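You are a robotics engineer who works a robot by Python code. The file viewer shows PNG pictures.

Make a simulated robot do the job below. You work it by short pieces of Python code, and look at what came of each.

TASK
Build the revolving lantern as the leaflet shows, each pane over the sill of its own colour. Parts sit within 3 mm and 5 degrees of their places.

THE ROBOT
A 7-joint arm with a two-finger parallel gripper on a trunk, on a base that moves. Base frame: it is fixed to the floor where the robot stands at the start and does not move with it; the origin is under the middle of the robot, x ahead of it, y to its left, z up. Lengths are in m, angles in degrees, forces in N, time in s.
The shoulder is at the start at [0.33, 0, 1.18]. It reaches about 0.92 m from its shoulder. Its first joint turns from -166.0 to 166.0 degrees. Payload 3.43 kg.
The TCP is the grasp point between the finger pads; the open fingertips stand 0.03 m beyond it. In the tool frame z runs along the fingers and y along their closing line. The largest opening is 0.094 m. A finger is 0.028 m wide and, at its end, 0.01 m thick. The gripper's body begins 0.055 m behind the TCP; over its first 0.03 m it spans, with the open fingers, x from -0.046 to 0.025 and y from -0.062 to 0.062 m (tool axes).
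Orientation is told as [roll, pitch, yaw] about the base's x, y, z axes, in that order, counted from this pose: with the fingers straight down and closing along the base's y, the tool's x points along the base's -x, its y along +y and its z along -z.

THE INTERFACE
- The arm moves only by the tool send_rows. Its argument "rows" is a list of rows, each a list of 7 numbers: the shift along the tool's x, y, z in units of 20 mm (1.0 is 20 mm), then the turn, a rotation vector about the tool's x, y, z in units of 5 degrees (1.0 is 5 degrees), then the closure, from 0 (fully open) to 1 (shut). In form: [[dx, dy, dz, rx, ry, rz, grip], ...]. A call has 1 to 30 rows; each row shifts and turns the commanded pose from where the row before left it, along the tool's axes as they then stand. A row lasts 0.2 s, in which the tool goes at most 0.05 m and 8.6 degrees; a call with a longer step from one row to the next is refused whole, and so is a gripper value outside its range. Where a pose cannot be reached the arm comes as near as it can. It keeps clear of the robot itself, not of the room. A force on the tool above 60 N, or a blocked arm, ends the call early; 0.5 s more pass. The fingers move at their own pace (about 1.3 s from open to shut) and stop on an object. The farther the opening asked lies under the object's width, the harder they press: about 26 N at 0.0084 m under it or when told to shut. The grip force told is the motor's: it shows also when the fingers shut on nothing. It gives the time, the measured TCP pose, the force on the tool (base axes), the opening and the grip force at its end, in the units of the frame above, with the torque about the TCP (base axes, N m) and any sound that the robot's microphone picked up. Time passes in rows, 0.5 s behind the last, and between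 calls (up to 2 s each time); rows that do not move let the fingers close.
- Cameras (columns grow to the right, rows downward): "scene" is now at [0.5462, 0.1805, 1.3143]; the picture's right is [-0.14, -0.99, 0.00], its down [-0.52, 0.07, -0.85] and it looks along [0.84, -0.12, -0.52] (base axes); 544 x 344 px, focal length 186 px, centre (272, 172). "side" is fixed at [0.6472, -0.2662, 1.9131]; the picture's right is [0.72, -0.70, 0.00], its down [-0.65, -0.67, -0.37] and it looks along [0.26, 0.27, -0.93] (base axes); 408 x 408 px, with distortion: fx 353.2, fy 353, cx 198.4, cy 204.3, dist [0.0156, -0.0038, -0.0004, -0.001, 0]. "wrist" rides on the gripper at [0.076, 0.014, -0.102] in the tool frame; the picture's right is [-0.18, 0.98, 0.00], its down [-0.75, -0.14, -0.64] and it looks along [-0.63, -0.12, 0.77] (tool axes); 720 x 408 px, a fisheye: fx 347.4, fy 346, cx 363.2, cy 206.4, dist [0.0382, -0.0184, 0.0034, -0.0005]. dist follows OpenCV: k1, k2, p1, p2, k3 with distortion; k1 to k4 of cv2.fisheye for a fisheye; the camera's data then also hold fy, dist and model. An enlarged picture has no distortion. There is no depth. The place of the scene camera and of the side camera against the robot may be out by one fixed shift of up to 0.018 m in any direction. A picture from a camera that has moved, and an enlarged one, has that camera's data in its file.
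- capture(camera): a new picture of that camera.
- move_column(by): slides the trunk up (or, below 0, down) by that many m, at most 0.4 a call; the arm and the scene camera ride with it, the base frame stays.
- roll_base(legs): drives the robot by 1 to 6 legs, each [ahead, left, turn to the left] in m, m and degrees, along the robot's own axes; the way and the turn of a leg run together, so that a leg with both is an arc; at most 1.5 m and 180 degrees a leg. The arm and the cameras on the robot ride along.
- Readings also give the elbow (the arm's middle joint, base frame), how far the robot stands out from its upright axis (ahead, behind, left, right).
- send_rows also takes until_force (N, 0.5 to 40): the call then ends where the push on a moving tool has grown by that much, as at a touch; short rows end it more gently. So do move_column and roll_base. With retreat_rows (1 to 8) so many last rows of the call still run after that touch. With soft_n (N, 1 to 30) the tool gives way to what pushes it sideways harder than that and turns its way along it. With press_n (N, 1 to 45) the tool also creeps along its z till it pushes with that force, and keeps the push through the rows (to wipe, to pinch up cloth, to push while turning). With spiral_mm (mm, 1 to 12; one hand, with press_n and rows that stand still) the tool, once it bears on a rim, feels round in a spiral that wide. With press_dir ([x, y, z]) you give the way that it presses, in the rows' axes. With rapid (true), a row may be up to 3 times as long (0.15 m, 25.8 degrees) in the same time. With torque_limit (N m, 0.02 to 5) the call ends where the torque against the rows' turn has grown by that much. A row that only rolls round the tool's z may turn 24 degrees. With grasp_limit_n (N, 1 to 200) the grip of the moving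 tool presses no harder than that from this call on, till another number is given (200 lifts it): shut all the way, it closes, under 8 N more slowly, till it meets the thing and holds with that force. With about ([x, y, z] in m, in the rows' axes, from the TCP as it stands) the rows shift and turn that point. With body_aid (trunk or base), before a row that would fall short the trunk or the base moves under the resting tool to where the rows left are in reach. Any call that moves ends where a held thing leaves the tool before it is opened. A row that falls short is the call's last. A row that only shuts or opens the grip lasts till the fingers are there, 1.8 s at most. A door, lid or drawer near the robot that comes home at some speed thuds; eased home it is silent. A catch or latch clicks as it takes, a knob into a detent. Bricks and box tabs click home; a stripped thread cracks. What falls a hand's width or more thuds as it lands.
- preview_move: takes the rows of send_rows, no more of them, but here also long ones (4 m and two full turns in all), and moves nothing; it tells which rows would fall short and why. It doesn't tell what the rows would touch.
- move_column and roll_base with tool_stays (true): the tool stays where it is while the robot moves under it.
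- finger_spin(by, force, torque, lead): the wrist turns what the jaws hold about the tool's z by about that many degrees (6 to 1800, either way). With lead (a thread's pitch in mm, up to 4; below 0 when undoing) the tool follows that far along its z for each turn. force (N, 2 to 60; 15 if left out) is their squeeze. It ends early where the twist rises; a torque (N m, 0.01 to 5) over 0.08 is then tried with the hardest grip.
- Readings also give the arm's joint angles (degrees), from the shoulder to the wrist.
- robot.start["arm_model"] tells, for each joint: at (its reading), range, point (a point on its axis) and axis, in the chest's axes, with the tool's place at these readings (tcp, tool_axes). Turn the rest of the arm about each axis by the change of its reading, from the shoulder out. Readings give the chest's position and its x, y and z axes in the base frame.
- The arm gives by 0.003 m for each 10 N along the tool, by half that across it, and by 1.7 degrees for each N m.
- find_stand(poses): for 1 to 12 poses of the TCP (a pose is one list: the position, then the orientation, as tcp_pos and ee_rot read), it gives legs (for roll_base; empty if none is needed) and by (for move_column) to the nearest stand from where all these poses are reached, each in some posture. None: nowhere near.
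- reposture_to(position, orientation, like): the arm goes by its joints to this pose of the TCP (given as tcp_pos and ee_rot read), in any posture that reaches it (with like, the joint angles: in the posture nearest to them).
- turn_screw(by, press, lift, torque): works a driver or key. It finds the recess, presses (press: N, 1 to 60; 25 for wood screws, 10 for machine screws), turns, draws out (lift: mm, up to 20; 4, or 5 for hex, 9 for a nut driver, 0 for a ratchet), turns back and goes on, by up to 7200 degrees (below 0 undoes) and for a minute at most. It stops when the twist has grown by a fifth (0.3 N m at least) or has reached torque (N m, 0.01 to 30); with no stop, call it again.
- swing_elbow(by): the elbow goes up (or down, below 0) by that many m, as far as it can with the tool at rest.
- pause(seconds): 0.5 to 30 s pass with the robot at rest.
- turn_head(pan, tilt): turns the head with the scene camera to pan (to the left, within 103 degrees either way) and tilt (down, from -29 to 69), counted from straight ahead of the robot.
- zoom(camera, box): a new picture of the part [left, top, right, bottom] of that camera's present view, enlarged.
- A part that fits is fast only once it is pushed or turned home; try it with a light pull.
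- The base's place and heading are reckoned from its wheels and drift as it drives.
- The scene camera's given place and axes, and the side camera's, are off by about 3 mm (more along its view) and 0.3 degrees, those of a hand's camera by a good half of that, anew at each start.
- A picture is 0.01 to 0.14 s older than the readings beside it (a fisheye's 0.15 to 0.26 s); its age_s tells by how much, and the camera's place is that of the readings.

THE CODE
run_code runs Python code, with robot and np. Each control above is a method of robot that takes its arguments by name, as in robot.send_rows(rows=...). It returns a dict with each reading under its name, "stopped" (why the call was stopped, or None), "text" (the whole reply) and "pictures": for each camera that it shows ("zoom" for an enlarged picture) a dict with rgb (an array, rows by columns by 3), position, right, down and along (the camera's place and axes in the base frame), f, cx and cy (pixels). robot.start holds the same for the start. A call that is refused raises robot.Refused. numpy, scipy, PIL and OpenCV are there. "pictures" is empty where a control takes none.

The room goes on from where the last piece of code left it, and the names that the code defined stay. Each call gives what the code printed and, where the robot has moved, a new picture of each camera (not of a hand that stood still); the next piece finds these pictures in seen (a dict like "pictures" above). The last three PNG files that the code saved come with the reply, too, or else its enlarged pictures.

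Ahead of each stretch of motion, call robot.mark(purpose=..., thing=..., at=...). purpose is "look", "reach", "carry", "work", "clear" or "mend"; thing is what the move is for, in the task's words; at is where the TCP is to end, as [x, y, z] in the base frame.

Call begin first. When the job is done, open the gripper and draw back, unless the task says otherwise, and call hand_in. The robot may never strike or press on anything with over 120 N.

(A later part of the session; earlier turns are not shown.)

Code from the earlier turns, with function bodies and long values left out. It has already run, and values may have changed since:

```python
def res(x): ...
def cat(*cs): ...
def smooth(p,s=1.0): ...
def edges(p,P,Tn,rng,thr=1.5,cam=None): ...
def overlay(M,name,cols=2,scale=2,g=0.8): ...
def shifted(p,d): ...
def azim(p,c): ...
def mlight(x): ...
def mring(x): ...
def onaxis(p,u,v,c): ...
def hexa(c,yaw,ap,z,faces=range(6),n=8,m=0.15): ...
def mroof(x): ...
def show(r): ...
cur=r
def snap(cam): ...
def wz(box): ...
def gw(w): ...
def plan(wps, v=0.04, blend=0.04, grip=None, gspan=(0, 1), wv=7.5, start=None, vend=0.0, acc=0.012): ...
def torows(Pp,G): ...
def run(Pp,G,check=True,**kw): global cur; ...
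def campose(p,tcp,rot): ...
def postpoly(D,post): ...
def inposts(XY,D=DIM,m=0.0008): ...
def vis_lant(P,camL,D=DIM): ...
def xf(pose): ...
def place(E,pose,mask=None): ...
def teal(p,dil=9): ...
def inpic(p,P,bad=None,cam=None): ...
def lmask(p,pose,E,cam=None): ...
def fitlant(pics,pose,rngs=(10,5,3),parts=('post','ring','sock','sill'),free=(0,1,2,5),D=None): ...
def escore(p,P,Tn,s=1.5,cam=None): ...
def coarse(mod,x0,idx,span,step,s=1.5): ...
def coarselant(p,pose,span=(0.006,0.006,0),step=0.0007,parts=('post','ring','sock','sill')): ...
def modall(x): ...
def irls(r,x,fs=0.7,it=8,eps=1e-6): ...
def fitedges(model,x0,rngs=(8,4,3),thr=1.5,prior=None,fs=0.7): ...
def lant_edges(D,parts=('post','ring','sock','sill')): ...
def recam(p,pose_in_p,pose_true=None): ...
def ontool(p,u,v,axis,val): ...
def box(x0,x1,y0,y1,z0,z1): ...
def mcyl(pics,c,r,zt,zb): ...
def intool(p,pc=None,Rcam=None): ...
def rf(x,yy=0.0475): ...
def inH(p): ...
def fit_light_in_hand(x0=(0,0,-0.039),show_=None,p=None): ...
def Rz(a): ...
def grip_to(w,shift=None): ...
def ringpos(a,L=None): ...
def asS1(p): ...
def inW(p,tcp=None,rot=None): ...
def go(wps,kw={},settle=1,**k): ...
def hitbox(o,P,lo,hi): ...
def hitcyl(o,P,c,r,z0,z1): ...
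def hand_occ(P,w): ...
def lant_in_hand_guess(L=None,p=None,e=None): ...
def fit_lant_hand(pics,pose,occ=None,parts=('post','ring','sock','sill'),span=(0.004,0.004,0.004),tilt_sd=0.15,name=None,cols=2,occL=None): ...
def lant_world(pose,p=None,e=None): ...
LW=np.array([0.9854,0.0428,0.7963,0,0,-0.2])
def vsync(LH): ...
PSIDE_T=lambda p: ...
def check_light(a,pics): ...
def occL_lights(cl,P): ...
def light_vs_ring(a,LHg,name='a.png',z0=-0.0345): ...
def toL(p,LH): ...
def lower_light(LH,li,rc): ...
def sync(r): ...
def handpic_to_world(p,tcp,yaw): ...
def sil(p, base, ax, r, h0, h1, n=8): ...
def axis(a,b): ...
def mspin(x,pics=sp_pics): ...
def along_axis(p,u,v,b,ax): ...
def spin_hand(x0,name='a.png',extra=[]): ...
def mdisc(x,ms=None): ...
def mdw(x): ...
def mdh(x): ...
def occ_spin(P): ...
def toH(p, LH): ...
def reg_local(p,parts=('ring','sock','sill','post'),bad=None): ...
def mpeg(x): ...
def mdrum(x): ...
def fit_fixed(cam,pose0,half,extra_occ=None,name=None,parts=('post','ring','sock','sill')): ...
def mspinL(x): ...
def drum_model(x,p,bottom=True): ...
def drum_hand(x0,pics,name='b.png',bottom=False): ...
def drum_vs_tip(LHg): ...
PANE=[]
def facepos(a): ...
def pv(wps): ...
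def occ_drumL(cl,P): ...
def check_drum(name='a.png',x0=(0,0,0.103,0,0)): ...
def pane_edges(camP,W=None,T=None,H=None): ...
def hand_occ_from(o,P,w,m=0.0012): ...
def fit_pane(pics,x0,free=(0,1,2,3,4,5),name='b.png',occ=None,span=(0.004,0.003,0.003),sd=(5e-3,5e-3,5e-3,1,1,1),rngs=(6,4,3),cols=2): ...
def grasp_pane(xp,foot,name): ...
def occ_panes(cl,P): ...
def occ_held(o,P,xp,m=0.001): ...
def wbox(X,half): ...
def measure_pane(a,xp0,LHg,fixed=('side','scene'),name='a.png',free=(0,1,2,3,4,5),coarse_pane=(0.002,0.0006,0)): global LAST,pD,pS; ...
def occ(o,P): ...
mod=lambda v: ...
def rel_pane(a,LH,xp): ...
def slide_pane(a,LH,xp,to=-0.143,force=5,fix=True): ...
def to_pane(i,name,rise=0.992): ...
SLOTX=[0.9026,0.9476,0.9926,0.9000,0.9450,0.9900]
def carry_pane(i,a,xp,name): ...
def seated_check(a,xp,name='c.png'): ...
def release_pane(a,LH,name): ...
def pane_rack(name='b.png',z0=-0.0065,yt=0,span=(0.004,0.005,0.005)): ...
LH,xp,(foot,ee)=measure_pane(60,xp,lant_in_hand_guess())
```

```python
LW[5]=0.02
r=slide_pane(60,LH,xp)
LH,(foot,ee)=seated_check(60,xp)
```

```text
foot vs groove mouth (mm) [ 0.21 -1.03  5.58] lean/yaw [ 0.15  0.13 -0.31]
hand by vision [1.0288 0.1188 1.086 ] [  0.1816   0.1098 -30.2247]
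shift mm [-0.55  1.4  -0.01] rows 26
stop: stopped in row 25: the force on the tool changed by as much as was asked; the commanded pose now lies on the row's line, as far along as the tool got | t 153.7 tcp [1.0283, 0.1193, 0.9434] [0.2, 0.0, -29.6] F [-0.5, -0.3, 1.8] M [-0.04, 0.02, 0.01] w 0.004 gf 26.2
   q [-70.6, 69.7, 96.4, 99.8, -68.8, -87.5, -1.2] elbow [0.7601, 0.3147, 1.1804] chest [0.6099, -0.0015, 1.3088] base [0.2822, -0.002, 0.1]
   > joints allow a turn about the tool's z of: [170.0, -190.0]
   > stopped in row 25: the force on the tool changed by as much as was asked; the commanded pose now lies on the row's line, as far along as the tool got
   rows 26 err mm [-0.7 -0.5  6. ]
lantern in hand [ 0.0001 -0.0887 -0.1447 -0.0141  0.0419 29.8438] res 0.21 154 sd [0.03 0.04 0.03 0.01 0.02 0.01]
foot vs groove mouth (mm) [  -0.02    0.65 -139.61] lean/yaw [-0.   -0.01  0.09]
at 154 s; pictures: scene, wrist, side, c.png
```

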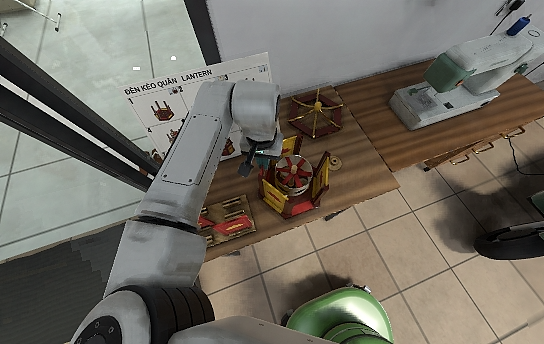

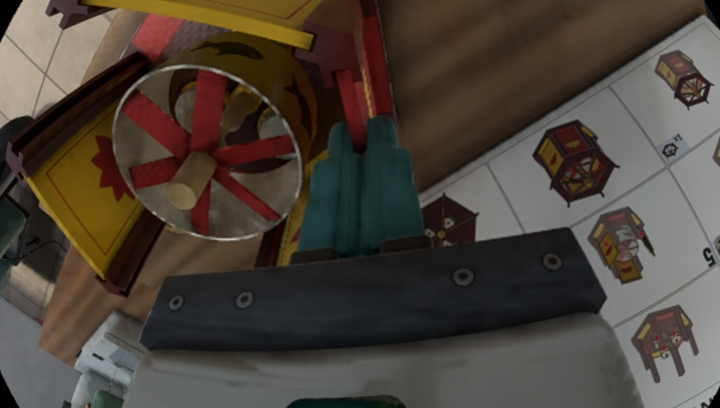

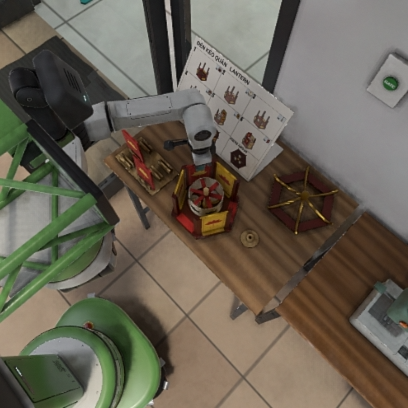

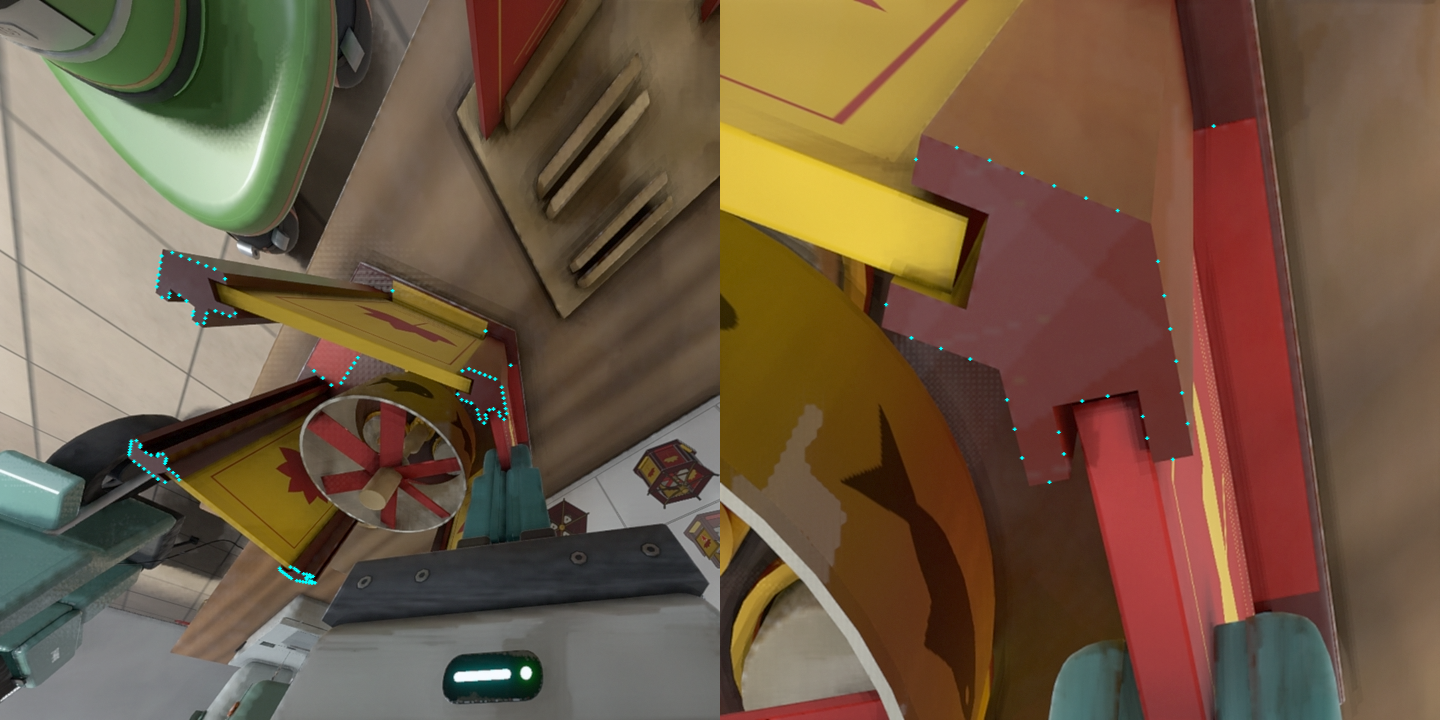

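```python
r=release_pane(60,LH,'first red pane')
r=to_pane(3,'second red pane')
xp,foot=pane_rack(yt=PANE[3][0]-SLOTX[3])
```

```text
hand by vision [1.0294 0.1199 0.941 ] [  0.0331  -0.0293 -29.8239]
stop: None | t 154.5 tcp [1.0285, 0.1194, 0.9429] [0.2, 0.0, -29.6] F [-0.1, 0.3, -0.8] M [0.02, 0.03, 0.04] w 0.0242 gf 0.1
   q [-70.6, 69.6, 96.4, 99.7, -68.8, -87.5, -1.1] elbow [0.7601, 0.3147, 1.1804] chest [0.61, -0.0015, 1.3088] base [0.2823, -0.002, 0.1]
   > mean force: [-0.41, -0.47, 0.85]
   > joints allow a turn about the tool's z of: [170.0, -190.0]
   rows 1 err mm [-0.9 -0.5  1.9]
stop: None | t 158.0 tcp [0.8986, 0.2518, 0.9309] [0.1, 0.2, -91.3] F [0.5, 0.6, -0.4] M [-0.01, -0.01, -0.03] w 0.0242 gf 0.2
   q [-98.3, 77.0, 107.0, 109.0, -71.6, -78.6, 76.6] elbow [0.5954, 0.3588, 1.2104] chest [0.6099, -0.0004, 1.3058] base [0.2822, -0.002, 0.1]
   > mean force: [0.31, -0.2, -0.18]
   > joints allow a turn about the tool's z of: [90.0, -270.0]
   rows 17 err mm [-1.4 -0.7  2.9]
pane in hand [ 0.0009  0.0046 -0.0067 -1.8935  0.0405  0.0401] res 0.2 154 sd [0.04 0.01 0.13 0.   0.01 0.02]
foot [ 0.0008  0.0001 -0.1414]
at 158 s; pictures: scene, wrist, side, b.png
```

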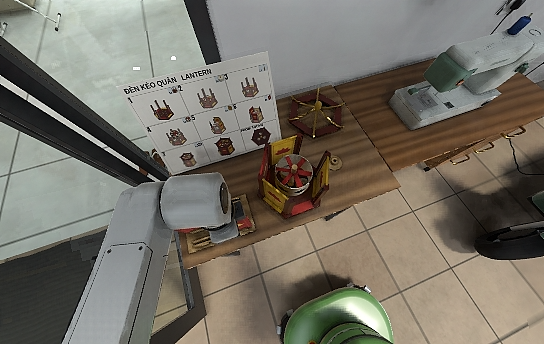

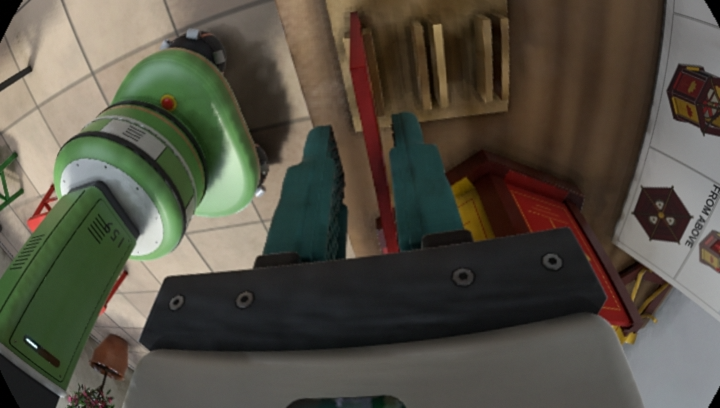

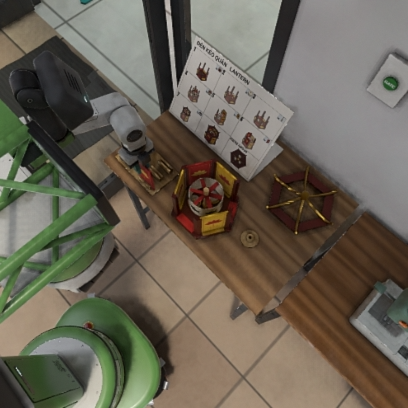

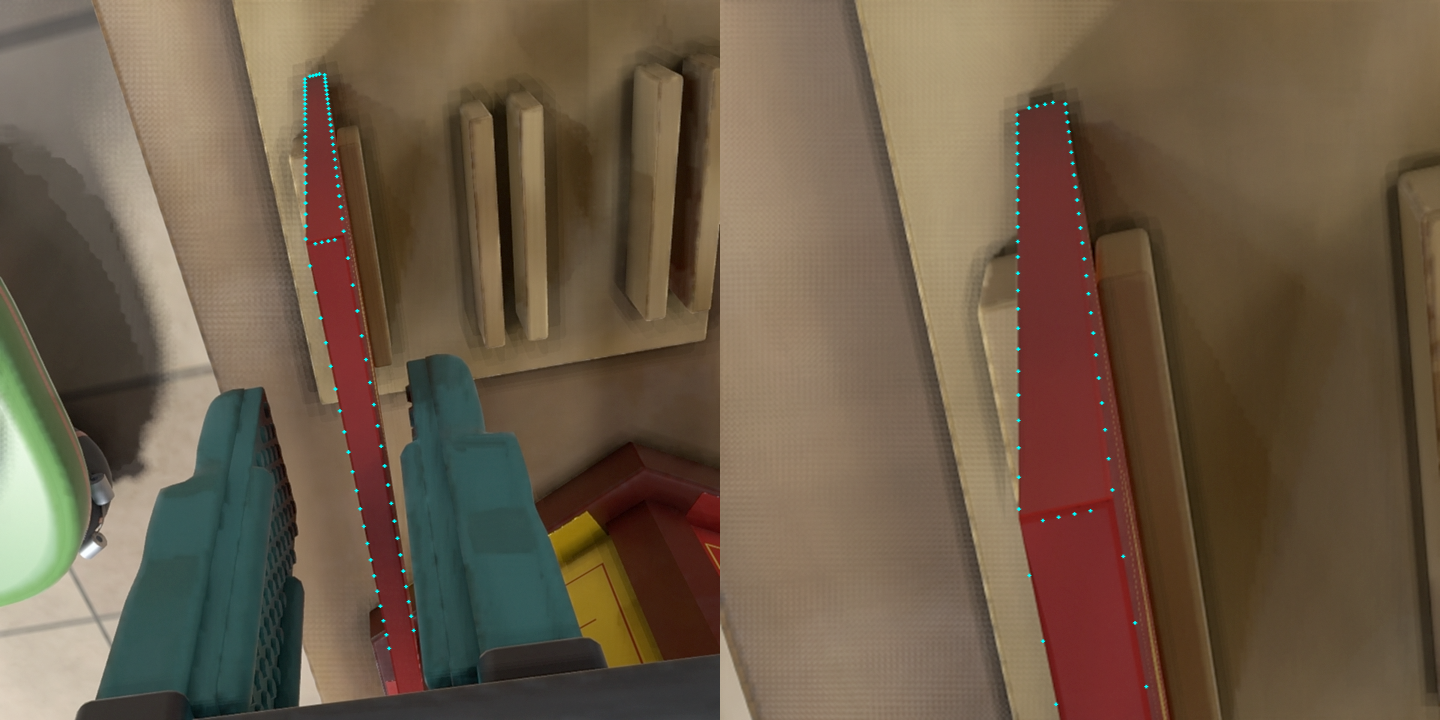

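```python
r=grasp_pane(xp,foot,'second red pane')
xp,foot=pane_rack(span=(0.003,0.001,0.001))
assert 0.002<cur['grip_width']<0.006 and abs(xp[1])<0.001
r=carry_pane(3,180,xp,'second red pane')
```

```text
stop: None | t 159.1 tcp [0.8982, 0.2509, 0.9305] [0.0, 0.2, -91.3] F [-0.3, -0.4, 2.5] M [-0.02, 0.05, -0.03] w 0.0039 gf 26.1
   q [-98.3, 77.0, 107.0, 109.0, -71.7, -78.7, 76.5] elbow [0.5974, 0.3566, 1.2112] chest [0.6098, -0.0004, 1.3059] base [0.2822, -0.002, 0.1]
   > joints allow a turn about the tool's z of: [100.0, -270.0]
   rows 2 err mm [-2.2 -0.7  2.5]
pane in hand [-0.0003  0.0002 -0.006  -0.293   0.0005  0.0936] res 0.27 139 sd [0.04 0.04 0.14 0.01 0.01 0.06]
foot [-0.0003 -0.0005 -0.1408]
stop: None | t 162.8 tcp [0.8964, 0.0408, 1.086] [0.0, -0.2, -90.1] F [0.3, 0.7, -0.5] M [-0.03, 0.03, 0.01] w 0.0039 gf 26.0
   q [-72.7, 81.5, 88.3, 133.2, -84.9, -96.9, 29.9] elbow [0.7579, 0.337, 1.2558] chest [0.6112, -0.0003, 1.3085] base [0.2823, -0.0021, 0.1]
   > mean force: [-0.1, -0.24, 0.06]
   > joints allow a turn about the tool's z of: [20.0, -200.0]
   rows 18 err mm [-0.8 -1.7  0.7]
at 163 s; pictures: scene, wrist, side, b.png
```

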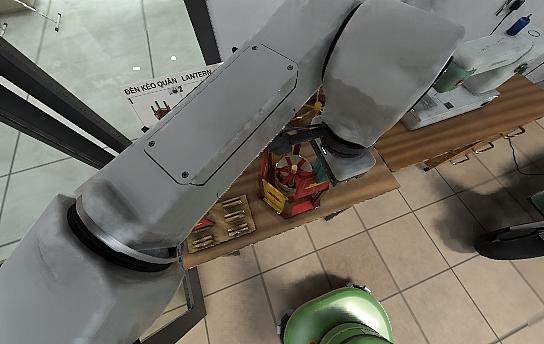

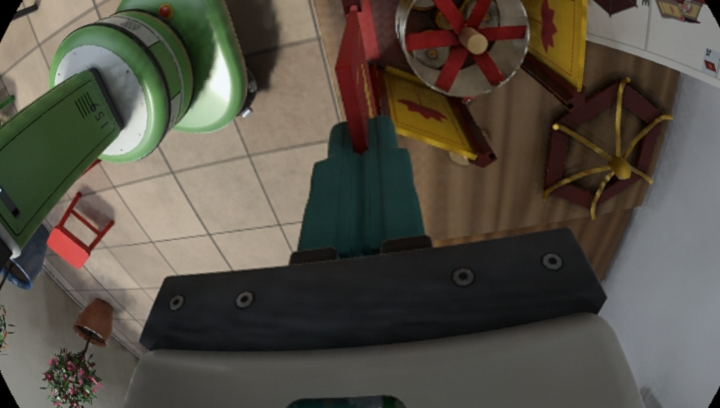

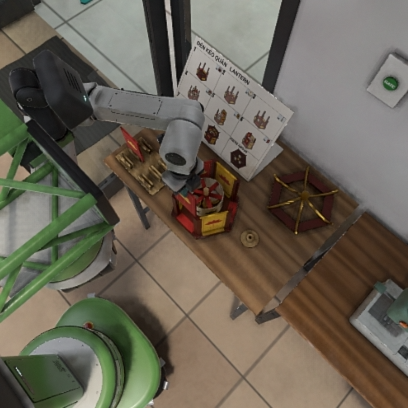

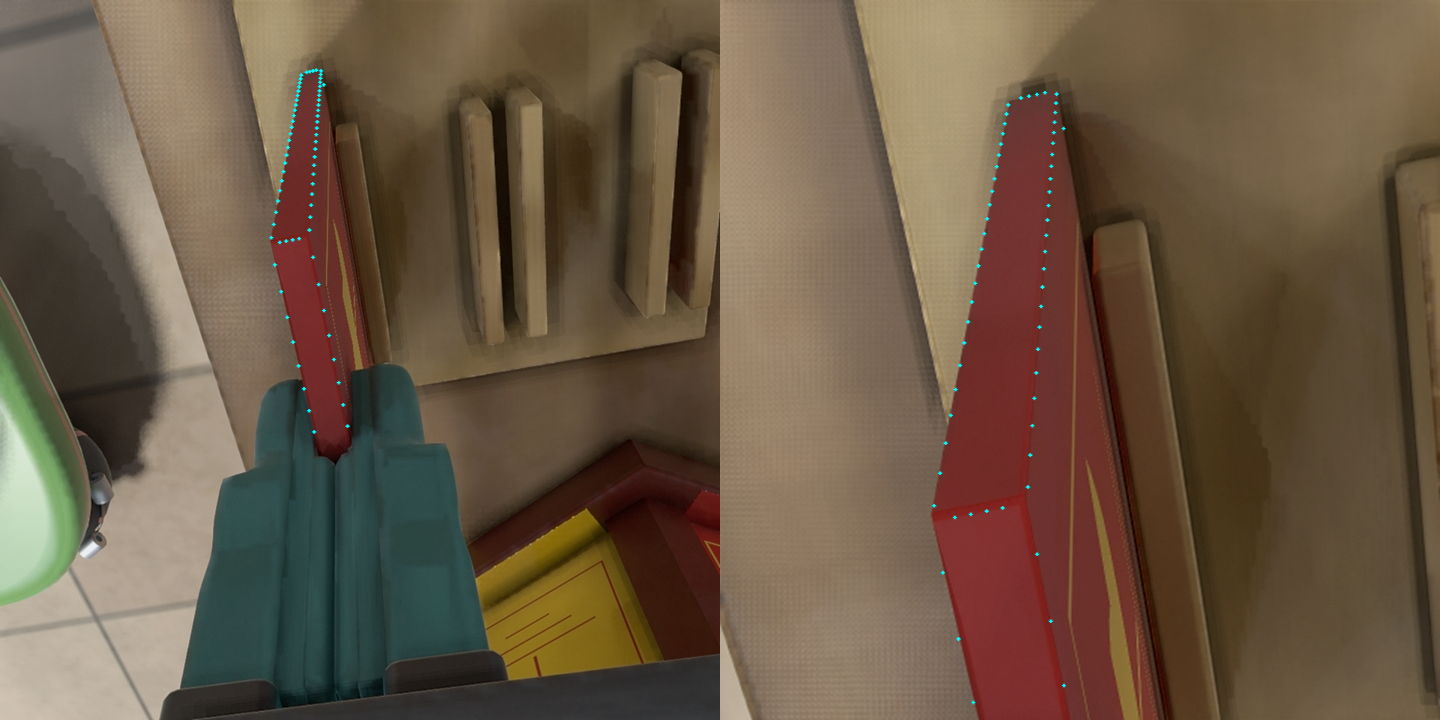

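```python
xp[1]=-0.0001;xp[3]=0;xp[5]=0.05
LH,xp,(foot,ee)=measure_pane(180,xp,lant_in_hand_guess())
```

```text
lantern in hand [-0.0023  0.0875 -0.2882  0.1537 -0.0302 90.177 ] res 0.17 130 sd [0.03 0.01 0.04 0.01 0.01 0.01]
side [ 0.9731  0.0342  0.7924 -0.1198  0.1253  0.2013] 0.09 129
scene [ 0.9749  0.0334  0.7919 -0.1318  0.0916  0.1557] 0.08 72
pane in hand [-0.0001 -0.0002 -0.0067  0.003   0.0493 -0.1668] res 0.46 348 sd [0.02 0.02 0.08 0.01 0.01 0.02]
foot vs groove mouth (mm) [1.44 0.39 3.81] lean/yaw [-0.03 -0.1  -0.34]
at 163 s; pictures: c.png, a.png
```

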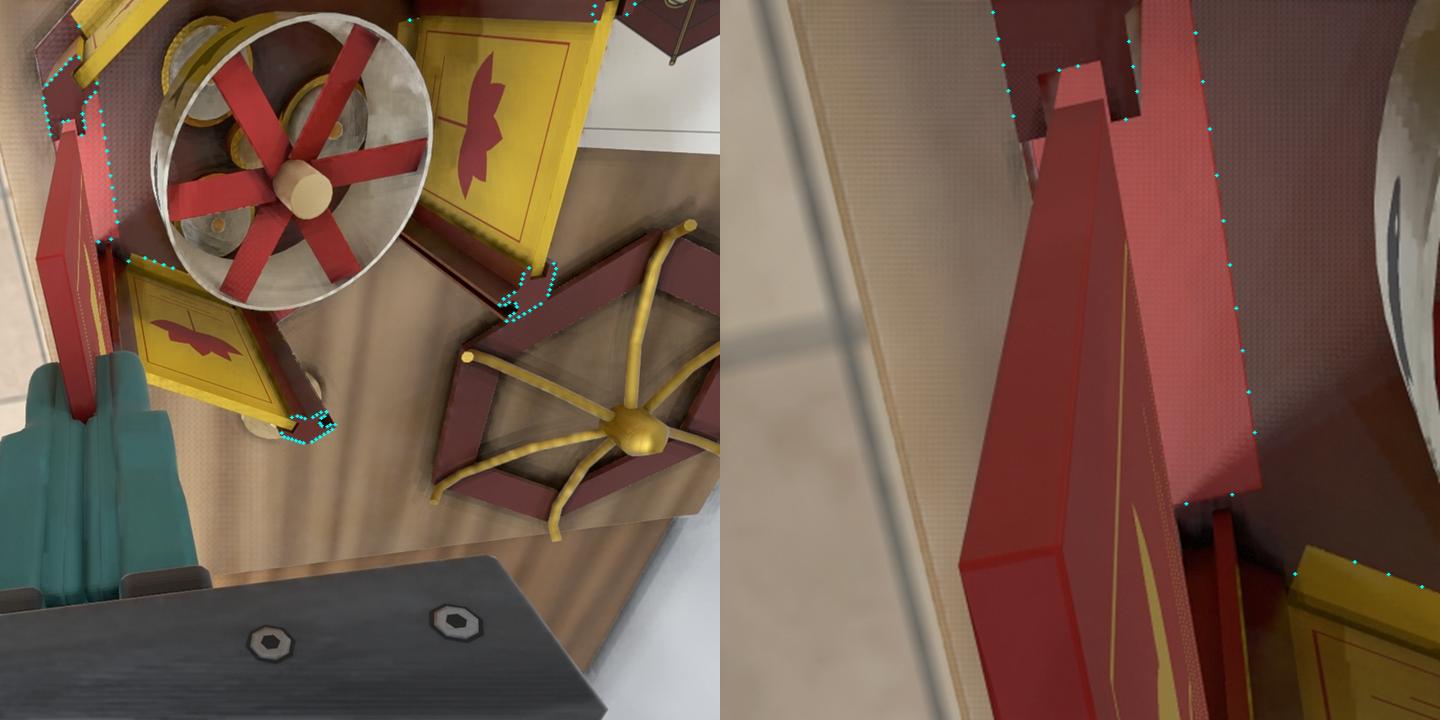

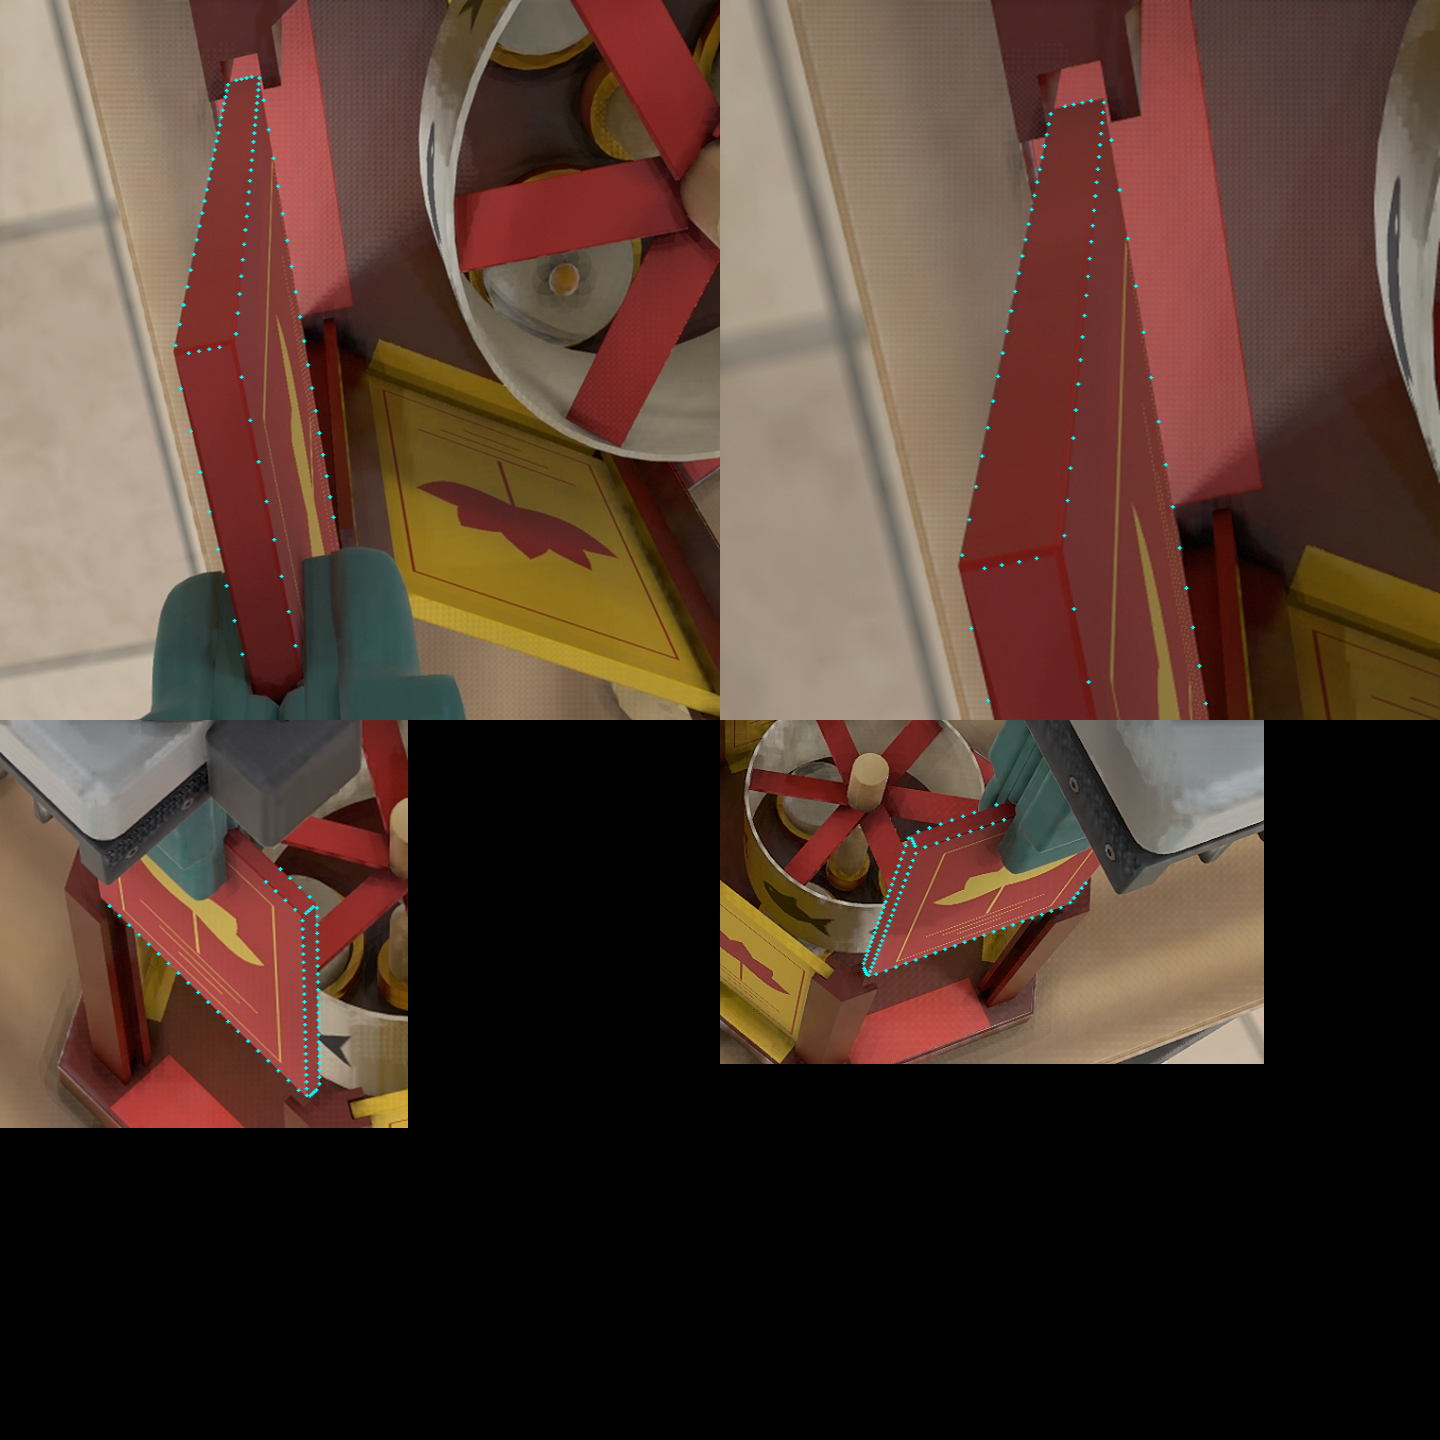

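```python
xp[5]=-0.05
r=slide_pane(180,LH,xp)
LH,(foot,ee)=seated_check(180,xp)
```

```text
foot vs groove mouth (mm) [1.44 0.39 3.81] lean/yaw [-0.03 -0.1  -0.23]
hand by vision [0.8979 0.0408 1.0845] [ -0.0297  -0.1538 -90.157 ]
shift mm [-1.18 -0.46  0.  ] rows 26
stop: stopped in row 25: the force on the tool changed by as much as was asked; the commanded pose now lies on the row's line, as far along as the tool got | t 169.9 tcp [0.8951, 0.0424, 0.9429] [0.1, 0.2, -89.5] F [-0.4, 0.2, 1.6] M [-0.16, 0.05, -0.03] w 0.0039 gf 25.7
   q [-76.2, 70.8, 107.8, 127.0, -63.8, -88.2, 35.2] elbow [0.7273, 0.3281, 1.1784] chest [0.6111, -0.0002, 1.3084] base [0.2822, -0.002, 0.1]
   > joints allow a turn about the tool's z of: [70.0, -220.0]
   > stopped in row 25: the force on the tool changed by as much as was asked; the commanded pose now lies on the row's line, as far along as the tool got
   rows 26 err mm [-2.4  0.1  5.2]
lantern in hand [ 0.0013  0.0876 -0.145  -0.051   0.1179 89.4484] res 0.16 144 sd [0.03 0.02 0.02 0.01 0.01 0.01]
foot vs groove mouth (mm) [  -0.62    0.24 -139.67] lean/yaw [0.12 0.1  0.5 ]
at 170 s; pictures: scene, wrist, side, c.png
```

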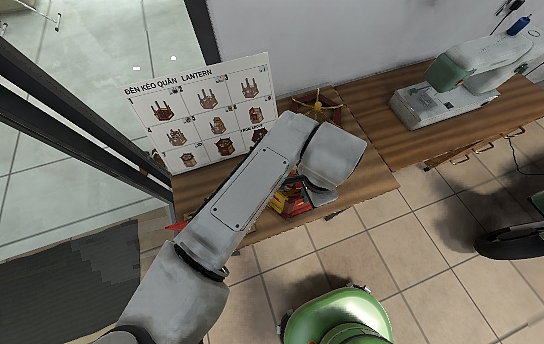

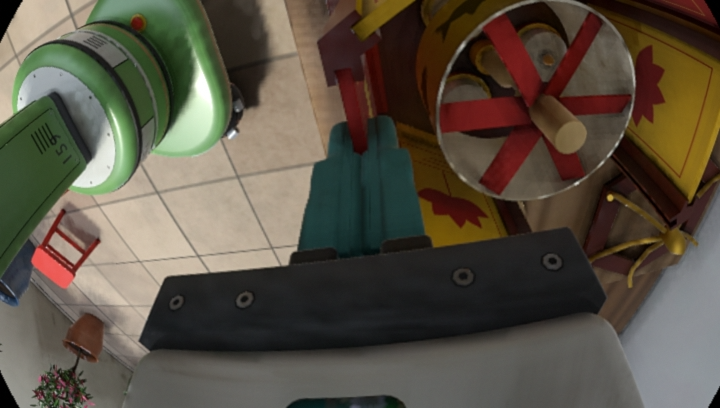

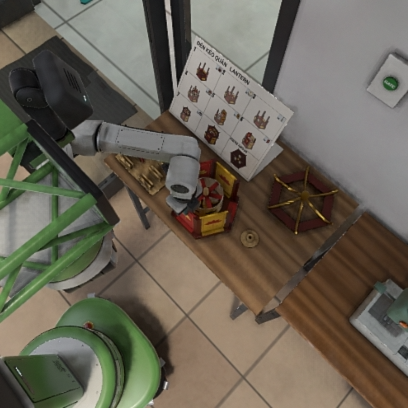

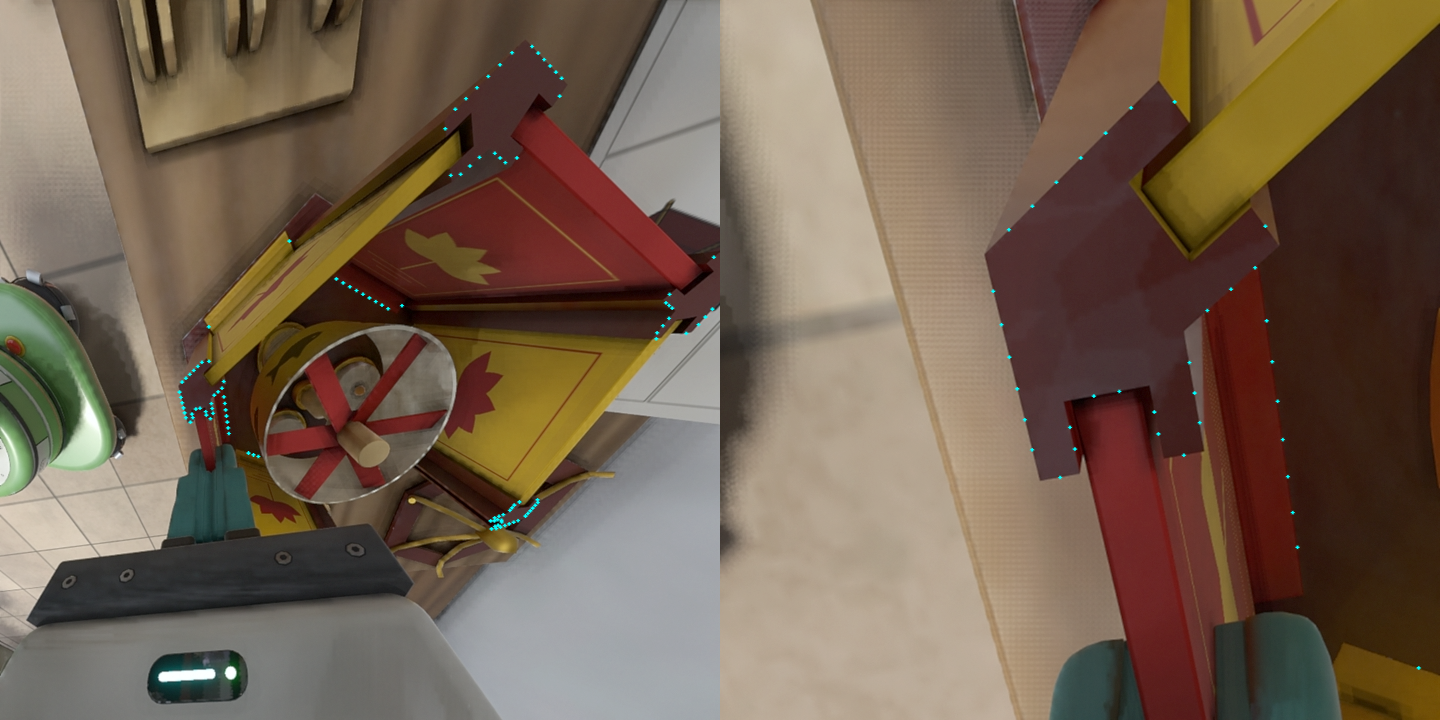

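```python
r=release_pane(180,LH,'second red pane')
r=to_pane(1,'third red pane')
xp,foot=pane_rack(yt=PANE[1][0]-SLOTX[1])
```

```text
hand by vision [0.8978 0.0432 0.9413] [  0.1184   0.0499 -89.4284]
stop: None | t 170.8 tcp [0.8952, 0.0425, 0.9425] [0.0, 0.2, -89.5] F [0.7, 0.6, 0.0] M [0.01, -0.01, 0.01] w 0.0242 gf 0.1
   q [-76.2, 70.8, 107.9, 127.0, -63.8, -88.1, 35.2] elbow [0.7273, 0.3281, 1.1784] chest [0.6112, -0.0002, 1.3084] base [0.2823, -0.002, 0.1]
   > mean force: [-0.26, 0.08, 0.69]
   > joints allow a turn about the tool's z of: [70.0, -220.0]
   rows 1 err mm [-2.6 -0.7  1.2]
stop: None | t 174.2 tcp [0.9444, 0.3624, 0.932] [0.0, 0.3, -91.1] F [-1.0, 0.1, 0.1] M [0.0, 0.03, 0.02] w 0.0242 gf 0.0
   q [-94.1, 76.0, 101.3, 85.7, -76.3, -78.0, 96.5] elbow [0.6201, 0.3586, 1.215] chest [0.6108, -0.0006, 1.3102] base [0.2822, -0.002, 0.1]
   > mean force: [0.37, -0.05, 0.3]
   > joints allow a turn about the tool's z of: [70.0, -290.0]
   rows 17 err mm [-3.2  0.5  4. ]
pane in hand [ 0.0026 -0.0089 -0.0096  2.131   0.001  -0.3109] res 0.34 128 sd [0.06 0.04 0.23 0.01 0.01 0.03]
foot [ 0.0026 -0.0038 -0.1443]
at 174 s; pictures: scene, wrist, side, b.png
```

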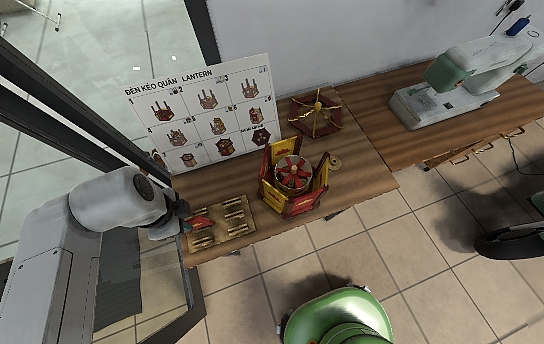

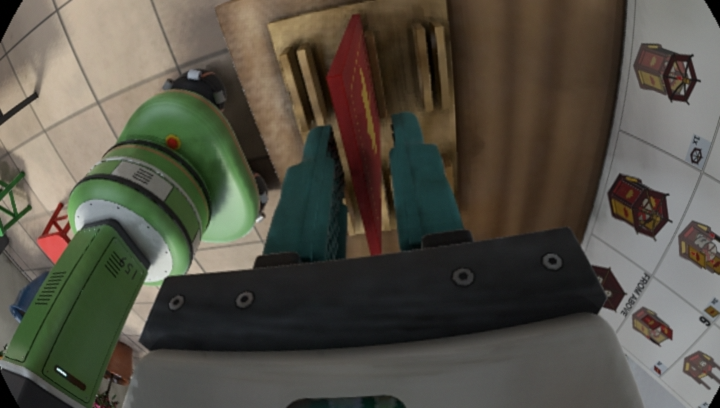

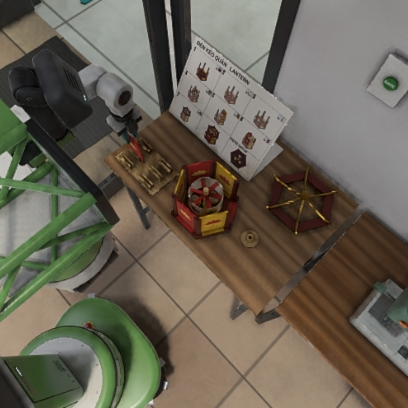

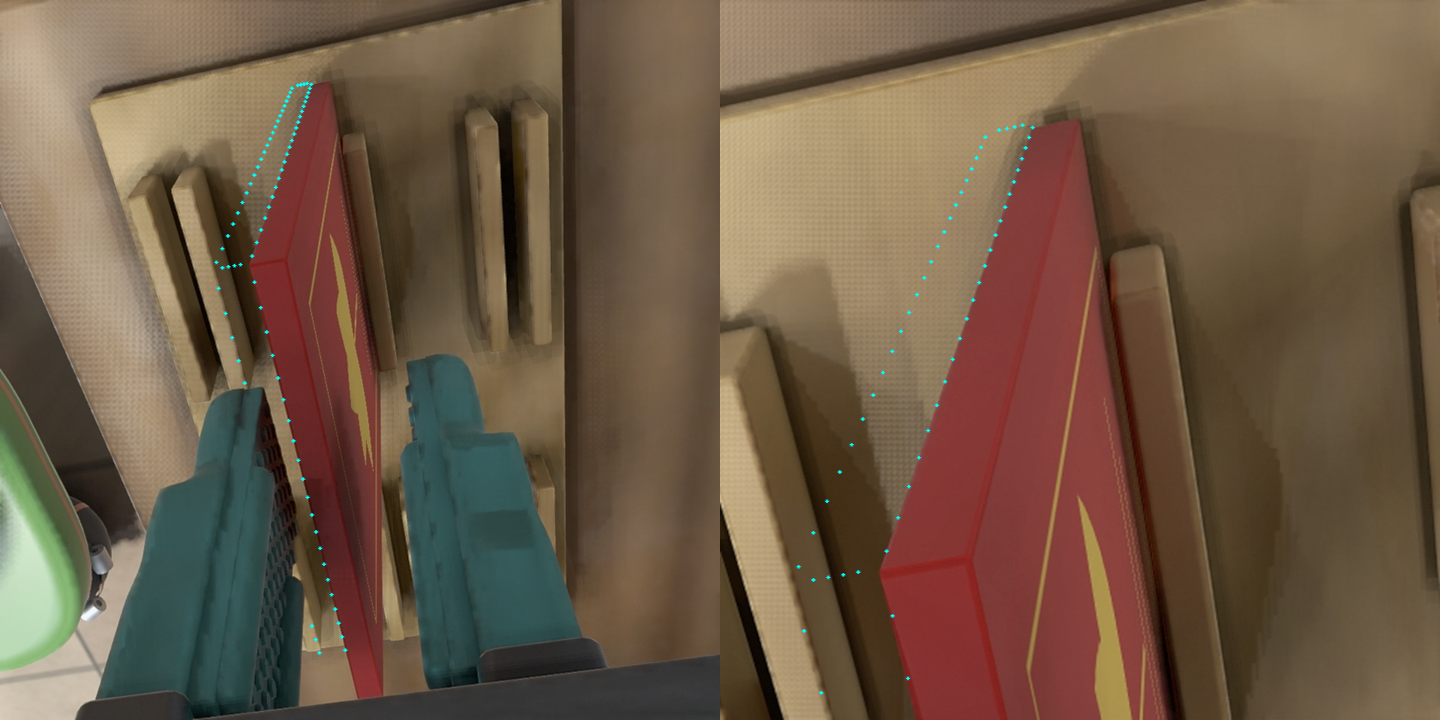

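```python
xp,foot=pane_rack(yt=-0.0035,span=(0.004,0.002,0.0025),z0=-0.0075)
```

```text
pane in hand [ 0.0016 -0.003  -0.0042  1.9047 -0.3024  0.0105] res 0.26 162 sd [0.07 0.04 0.25 0.01 0.02 0.02]
foot [ 0.0023  0.0014 -0.1389]
at 174 s; pictures: b.png
```

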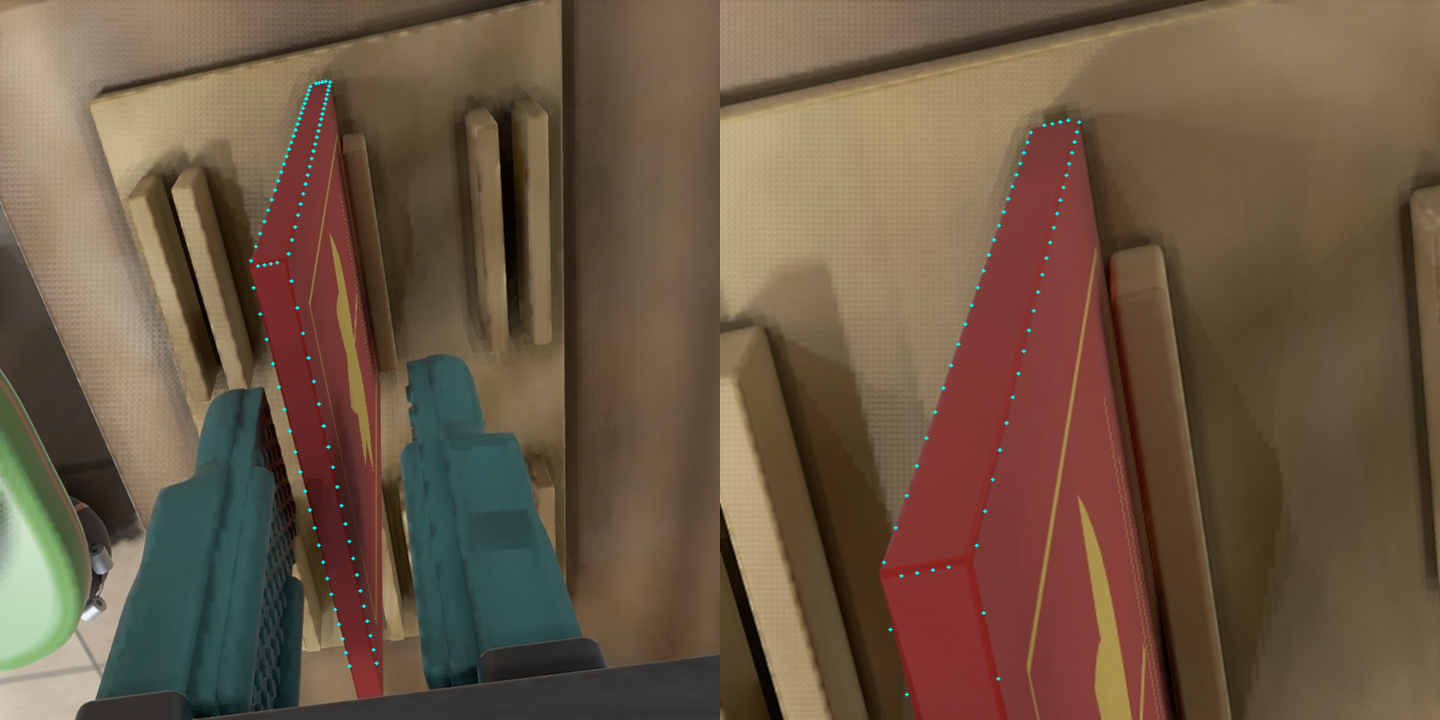

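```python
xp[0]=0.0022
r=grasp_pane(xp,foot,'third red pane')
xp,foot=pane_rack(span=(0.003,0.001,0.001))
assert 0.002<cur['grip_width']<0.006 and abs(xp[1])<0.001
xp[2]=min(xp[2],-0.0075)
r=carry_pane(1,-60,xp,'third red pane')
```

```text
stop: None | t 175.3 tcp [0.9457, 0.3597, 0.9312] [0.0, 0.3, -91.1] F [0.8, 0.5, -0.5] M [-0.03, -0.03, 0.03] w 0.0038 gf 25.7
   q [-93.9, 76.0, 101.3, 85.9, -76.2, -78.0, 96.1] elbow [0.6236, 0.3588, 1.2114] chest [0.6108, -0.0006, 1.3103] base [0.2823, -0.002, 0.1]
   > joints allow a turn about the tool's z of: [70.0, -290.0]
   rows 2 err mm [-3.   0.   3.2]
pane in hand [-0.0003  0.0001 -0.0061  0.0482 -0.0044  0.1023] res 0.19 135 sd [0.03 0.04 0.11 0.01 0.01 0.05]
foot [-0.0003  0.0002 -0.1409]
stop: None | t 180.2 tcp [1.0302, -0.0366, 1.088] [-0.1, 0.1, -149.9] F [-1.0, -0.2, -0.5] M [0.0, -0.01, -0.02] w 0.0038 gf 26.2
   q [-49.9, 82.4, 86.2, 108.1, -83.9, -96.0, 92.1] elbow [0.8754, 0.2542, 1.2604] chest [0.6109, -0.0007, 1.3098] base [0.2823, -0.0021, 0.1]
   > mean force: [-0.26, 0.06, -0.42]
   > joints allow a turn about the tool's z of: [70.0, -260.0]
   rows 24 err mm [ 1.1 -3.2  1.2]
at 180 s; pictures: scene, wrist, side, b.png
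```

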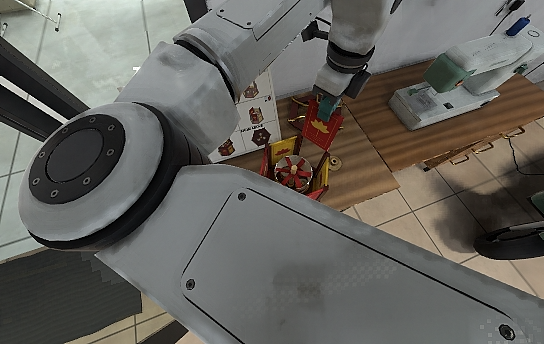

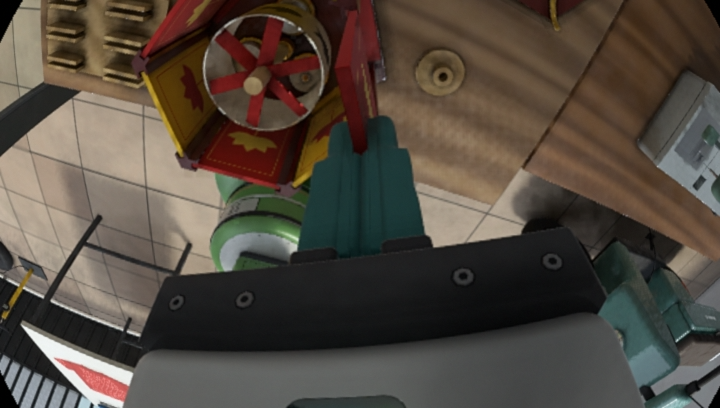

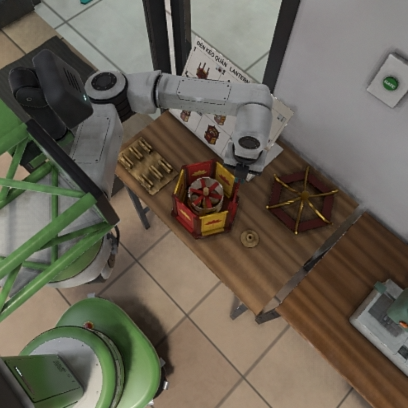

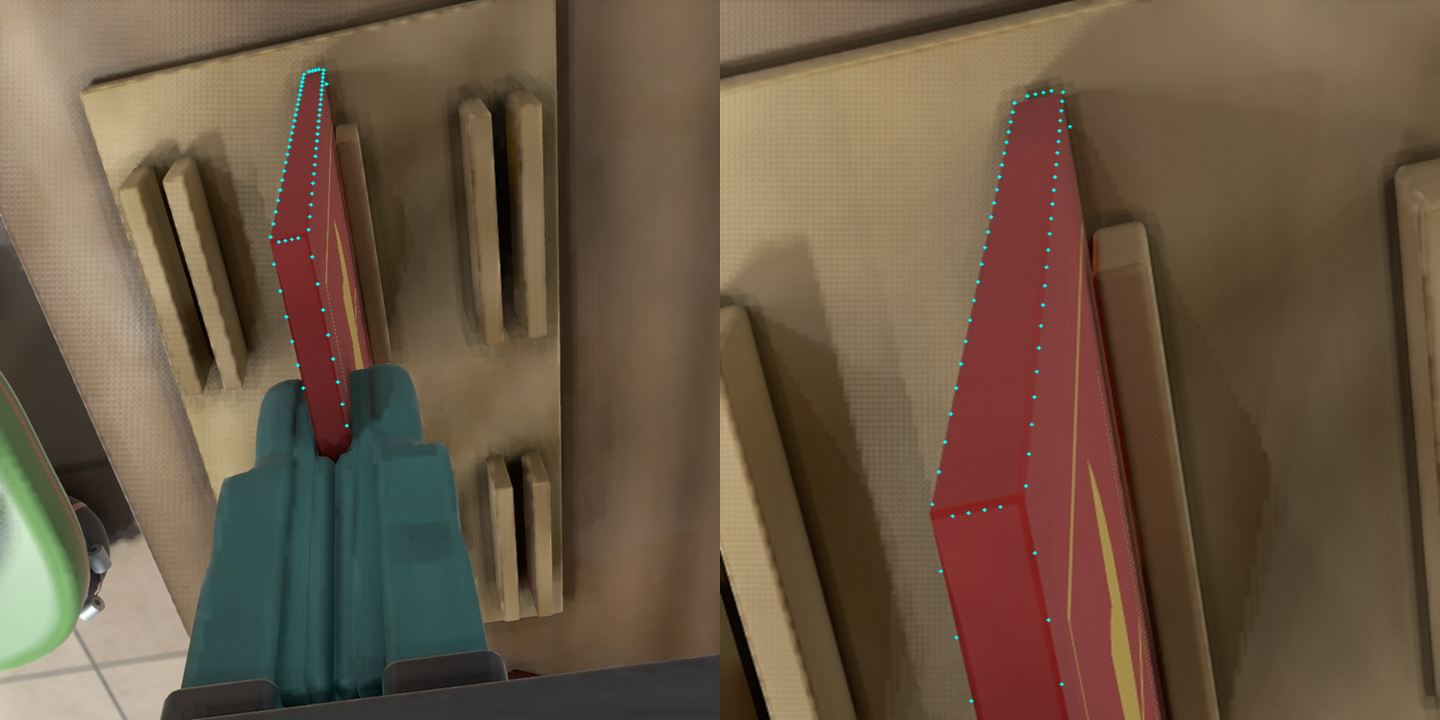

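```python
xp[1]=-0.0001;xp[2]=-0.0065;xp[3]=0;xp[5]=0.0
LH,xp,(foot,ee)=measure_pane(-60,xp,lant_in_hand_guess())
```

```text
lantern in hand [  0.0002  -0.0907  -0.29    -0.0923  -0.1386 149.7972] res 0.18 116 sd [0.04 0.08 0.06 0.02 0.02 0.01]
side [ 0.9728  0.0346  0.7926 -0.1229  0.127  -0.0098] 0.07 132
scene [ 0.9746  0.0338  0.7919 -0.1335  0.1097 -0.1048] 0.11 116
pane in hand [-0.0003 -0.0001 -0.0074  0.0152 -0.2397  0.0088] res 0.34 361 sd [0.02 0.01 0.05 0.01 0.01 0.01]
foot vs groove mouth (mm) [-0.39  3.07  4.55] lean/yaw [-0.13 -0.31  0.21]
at 180 s; pictures: c.png, a.png
```

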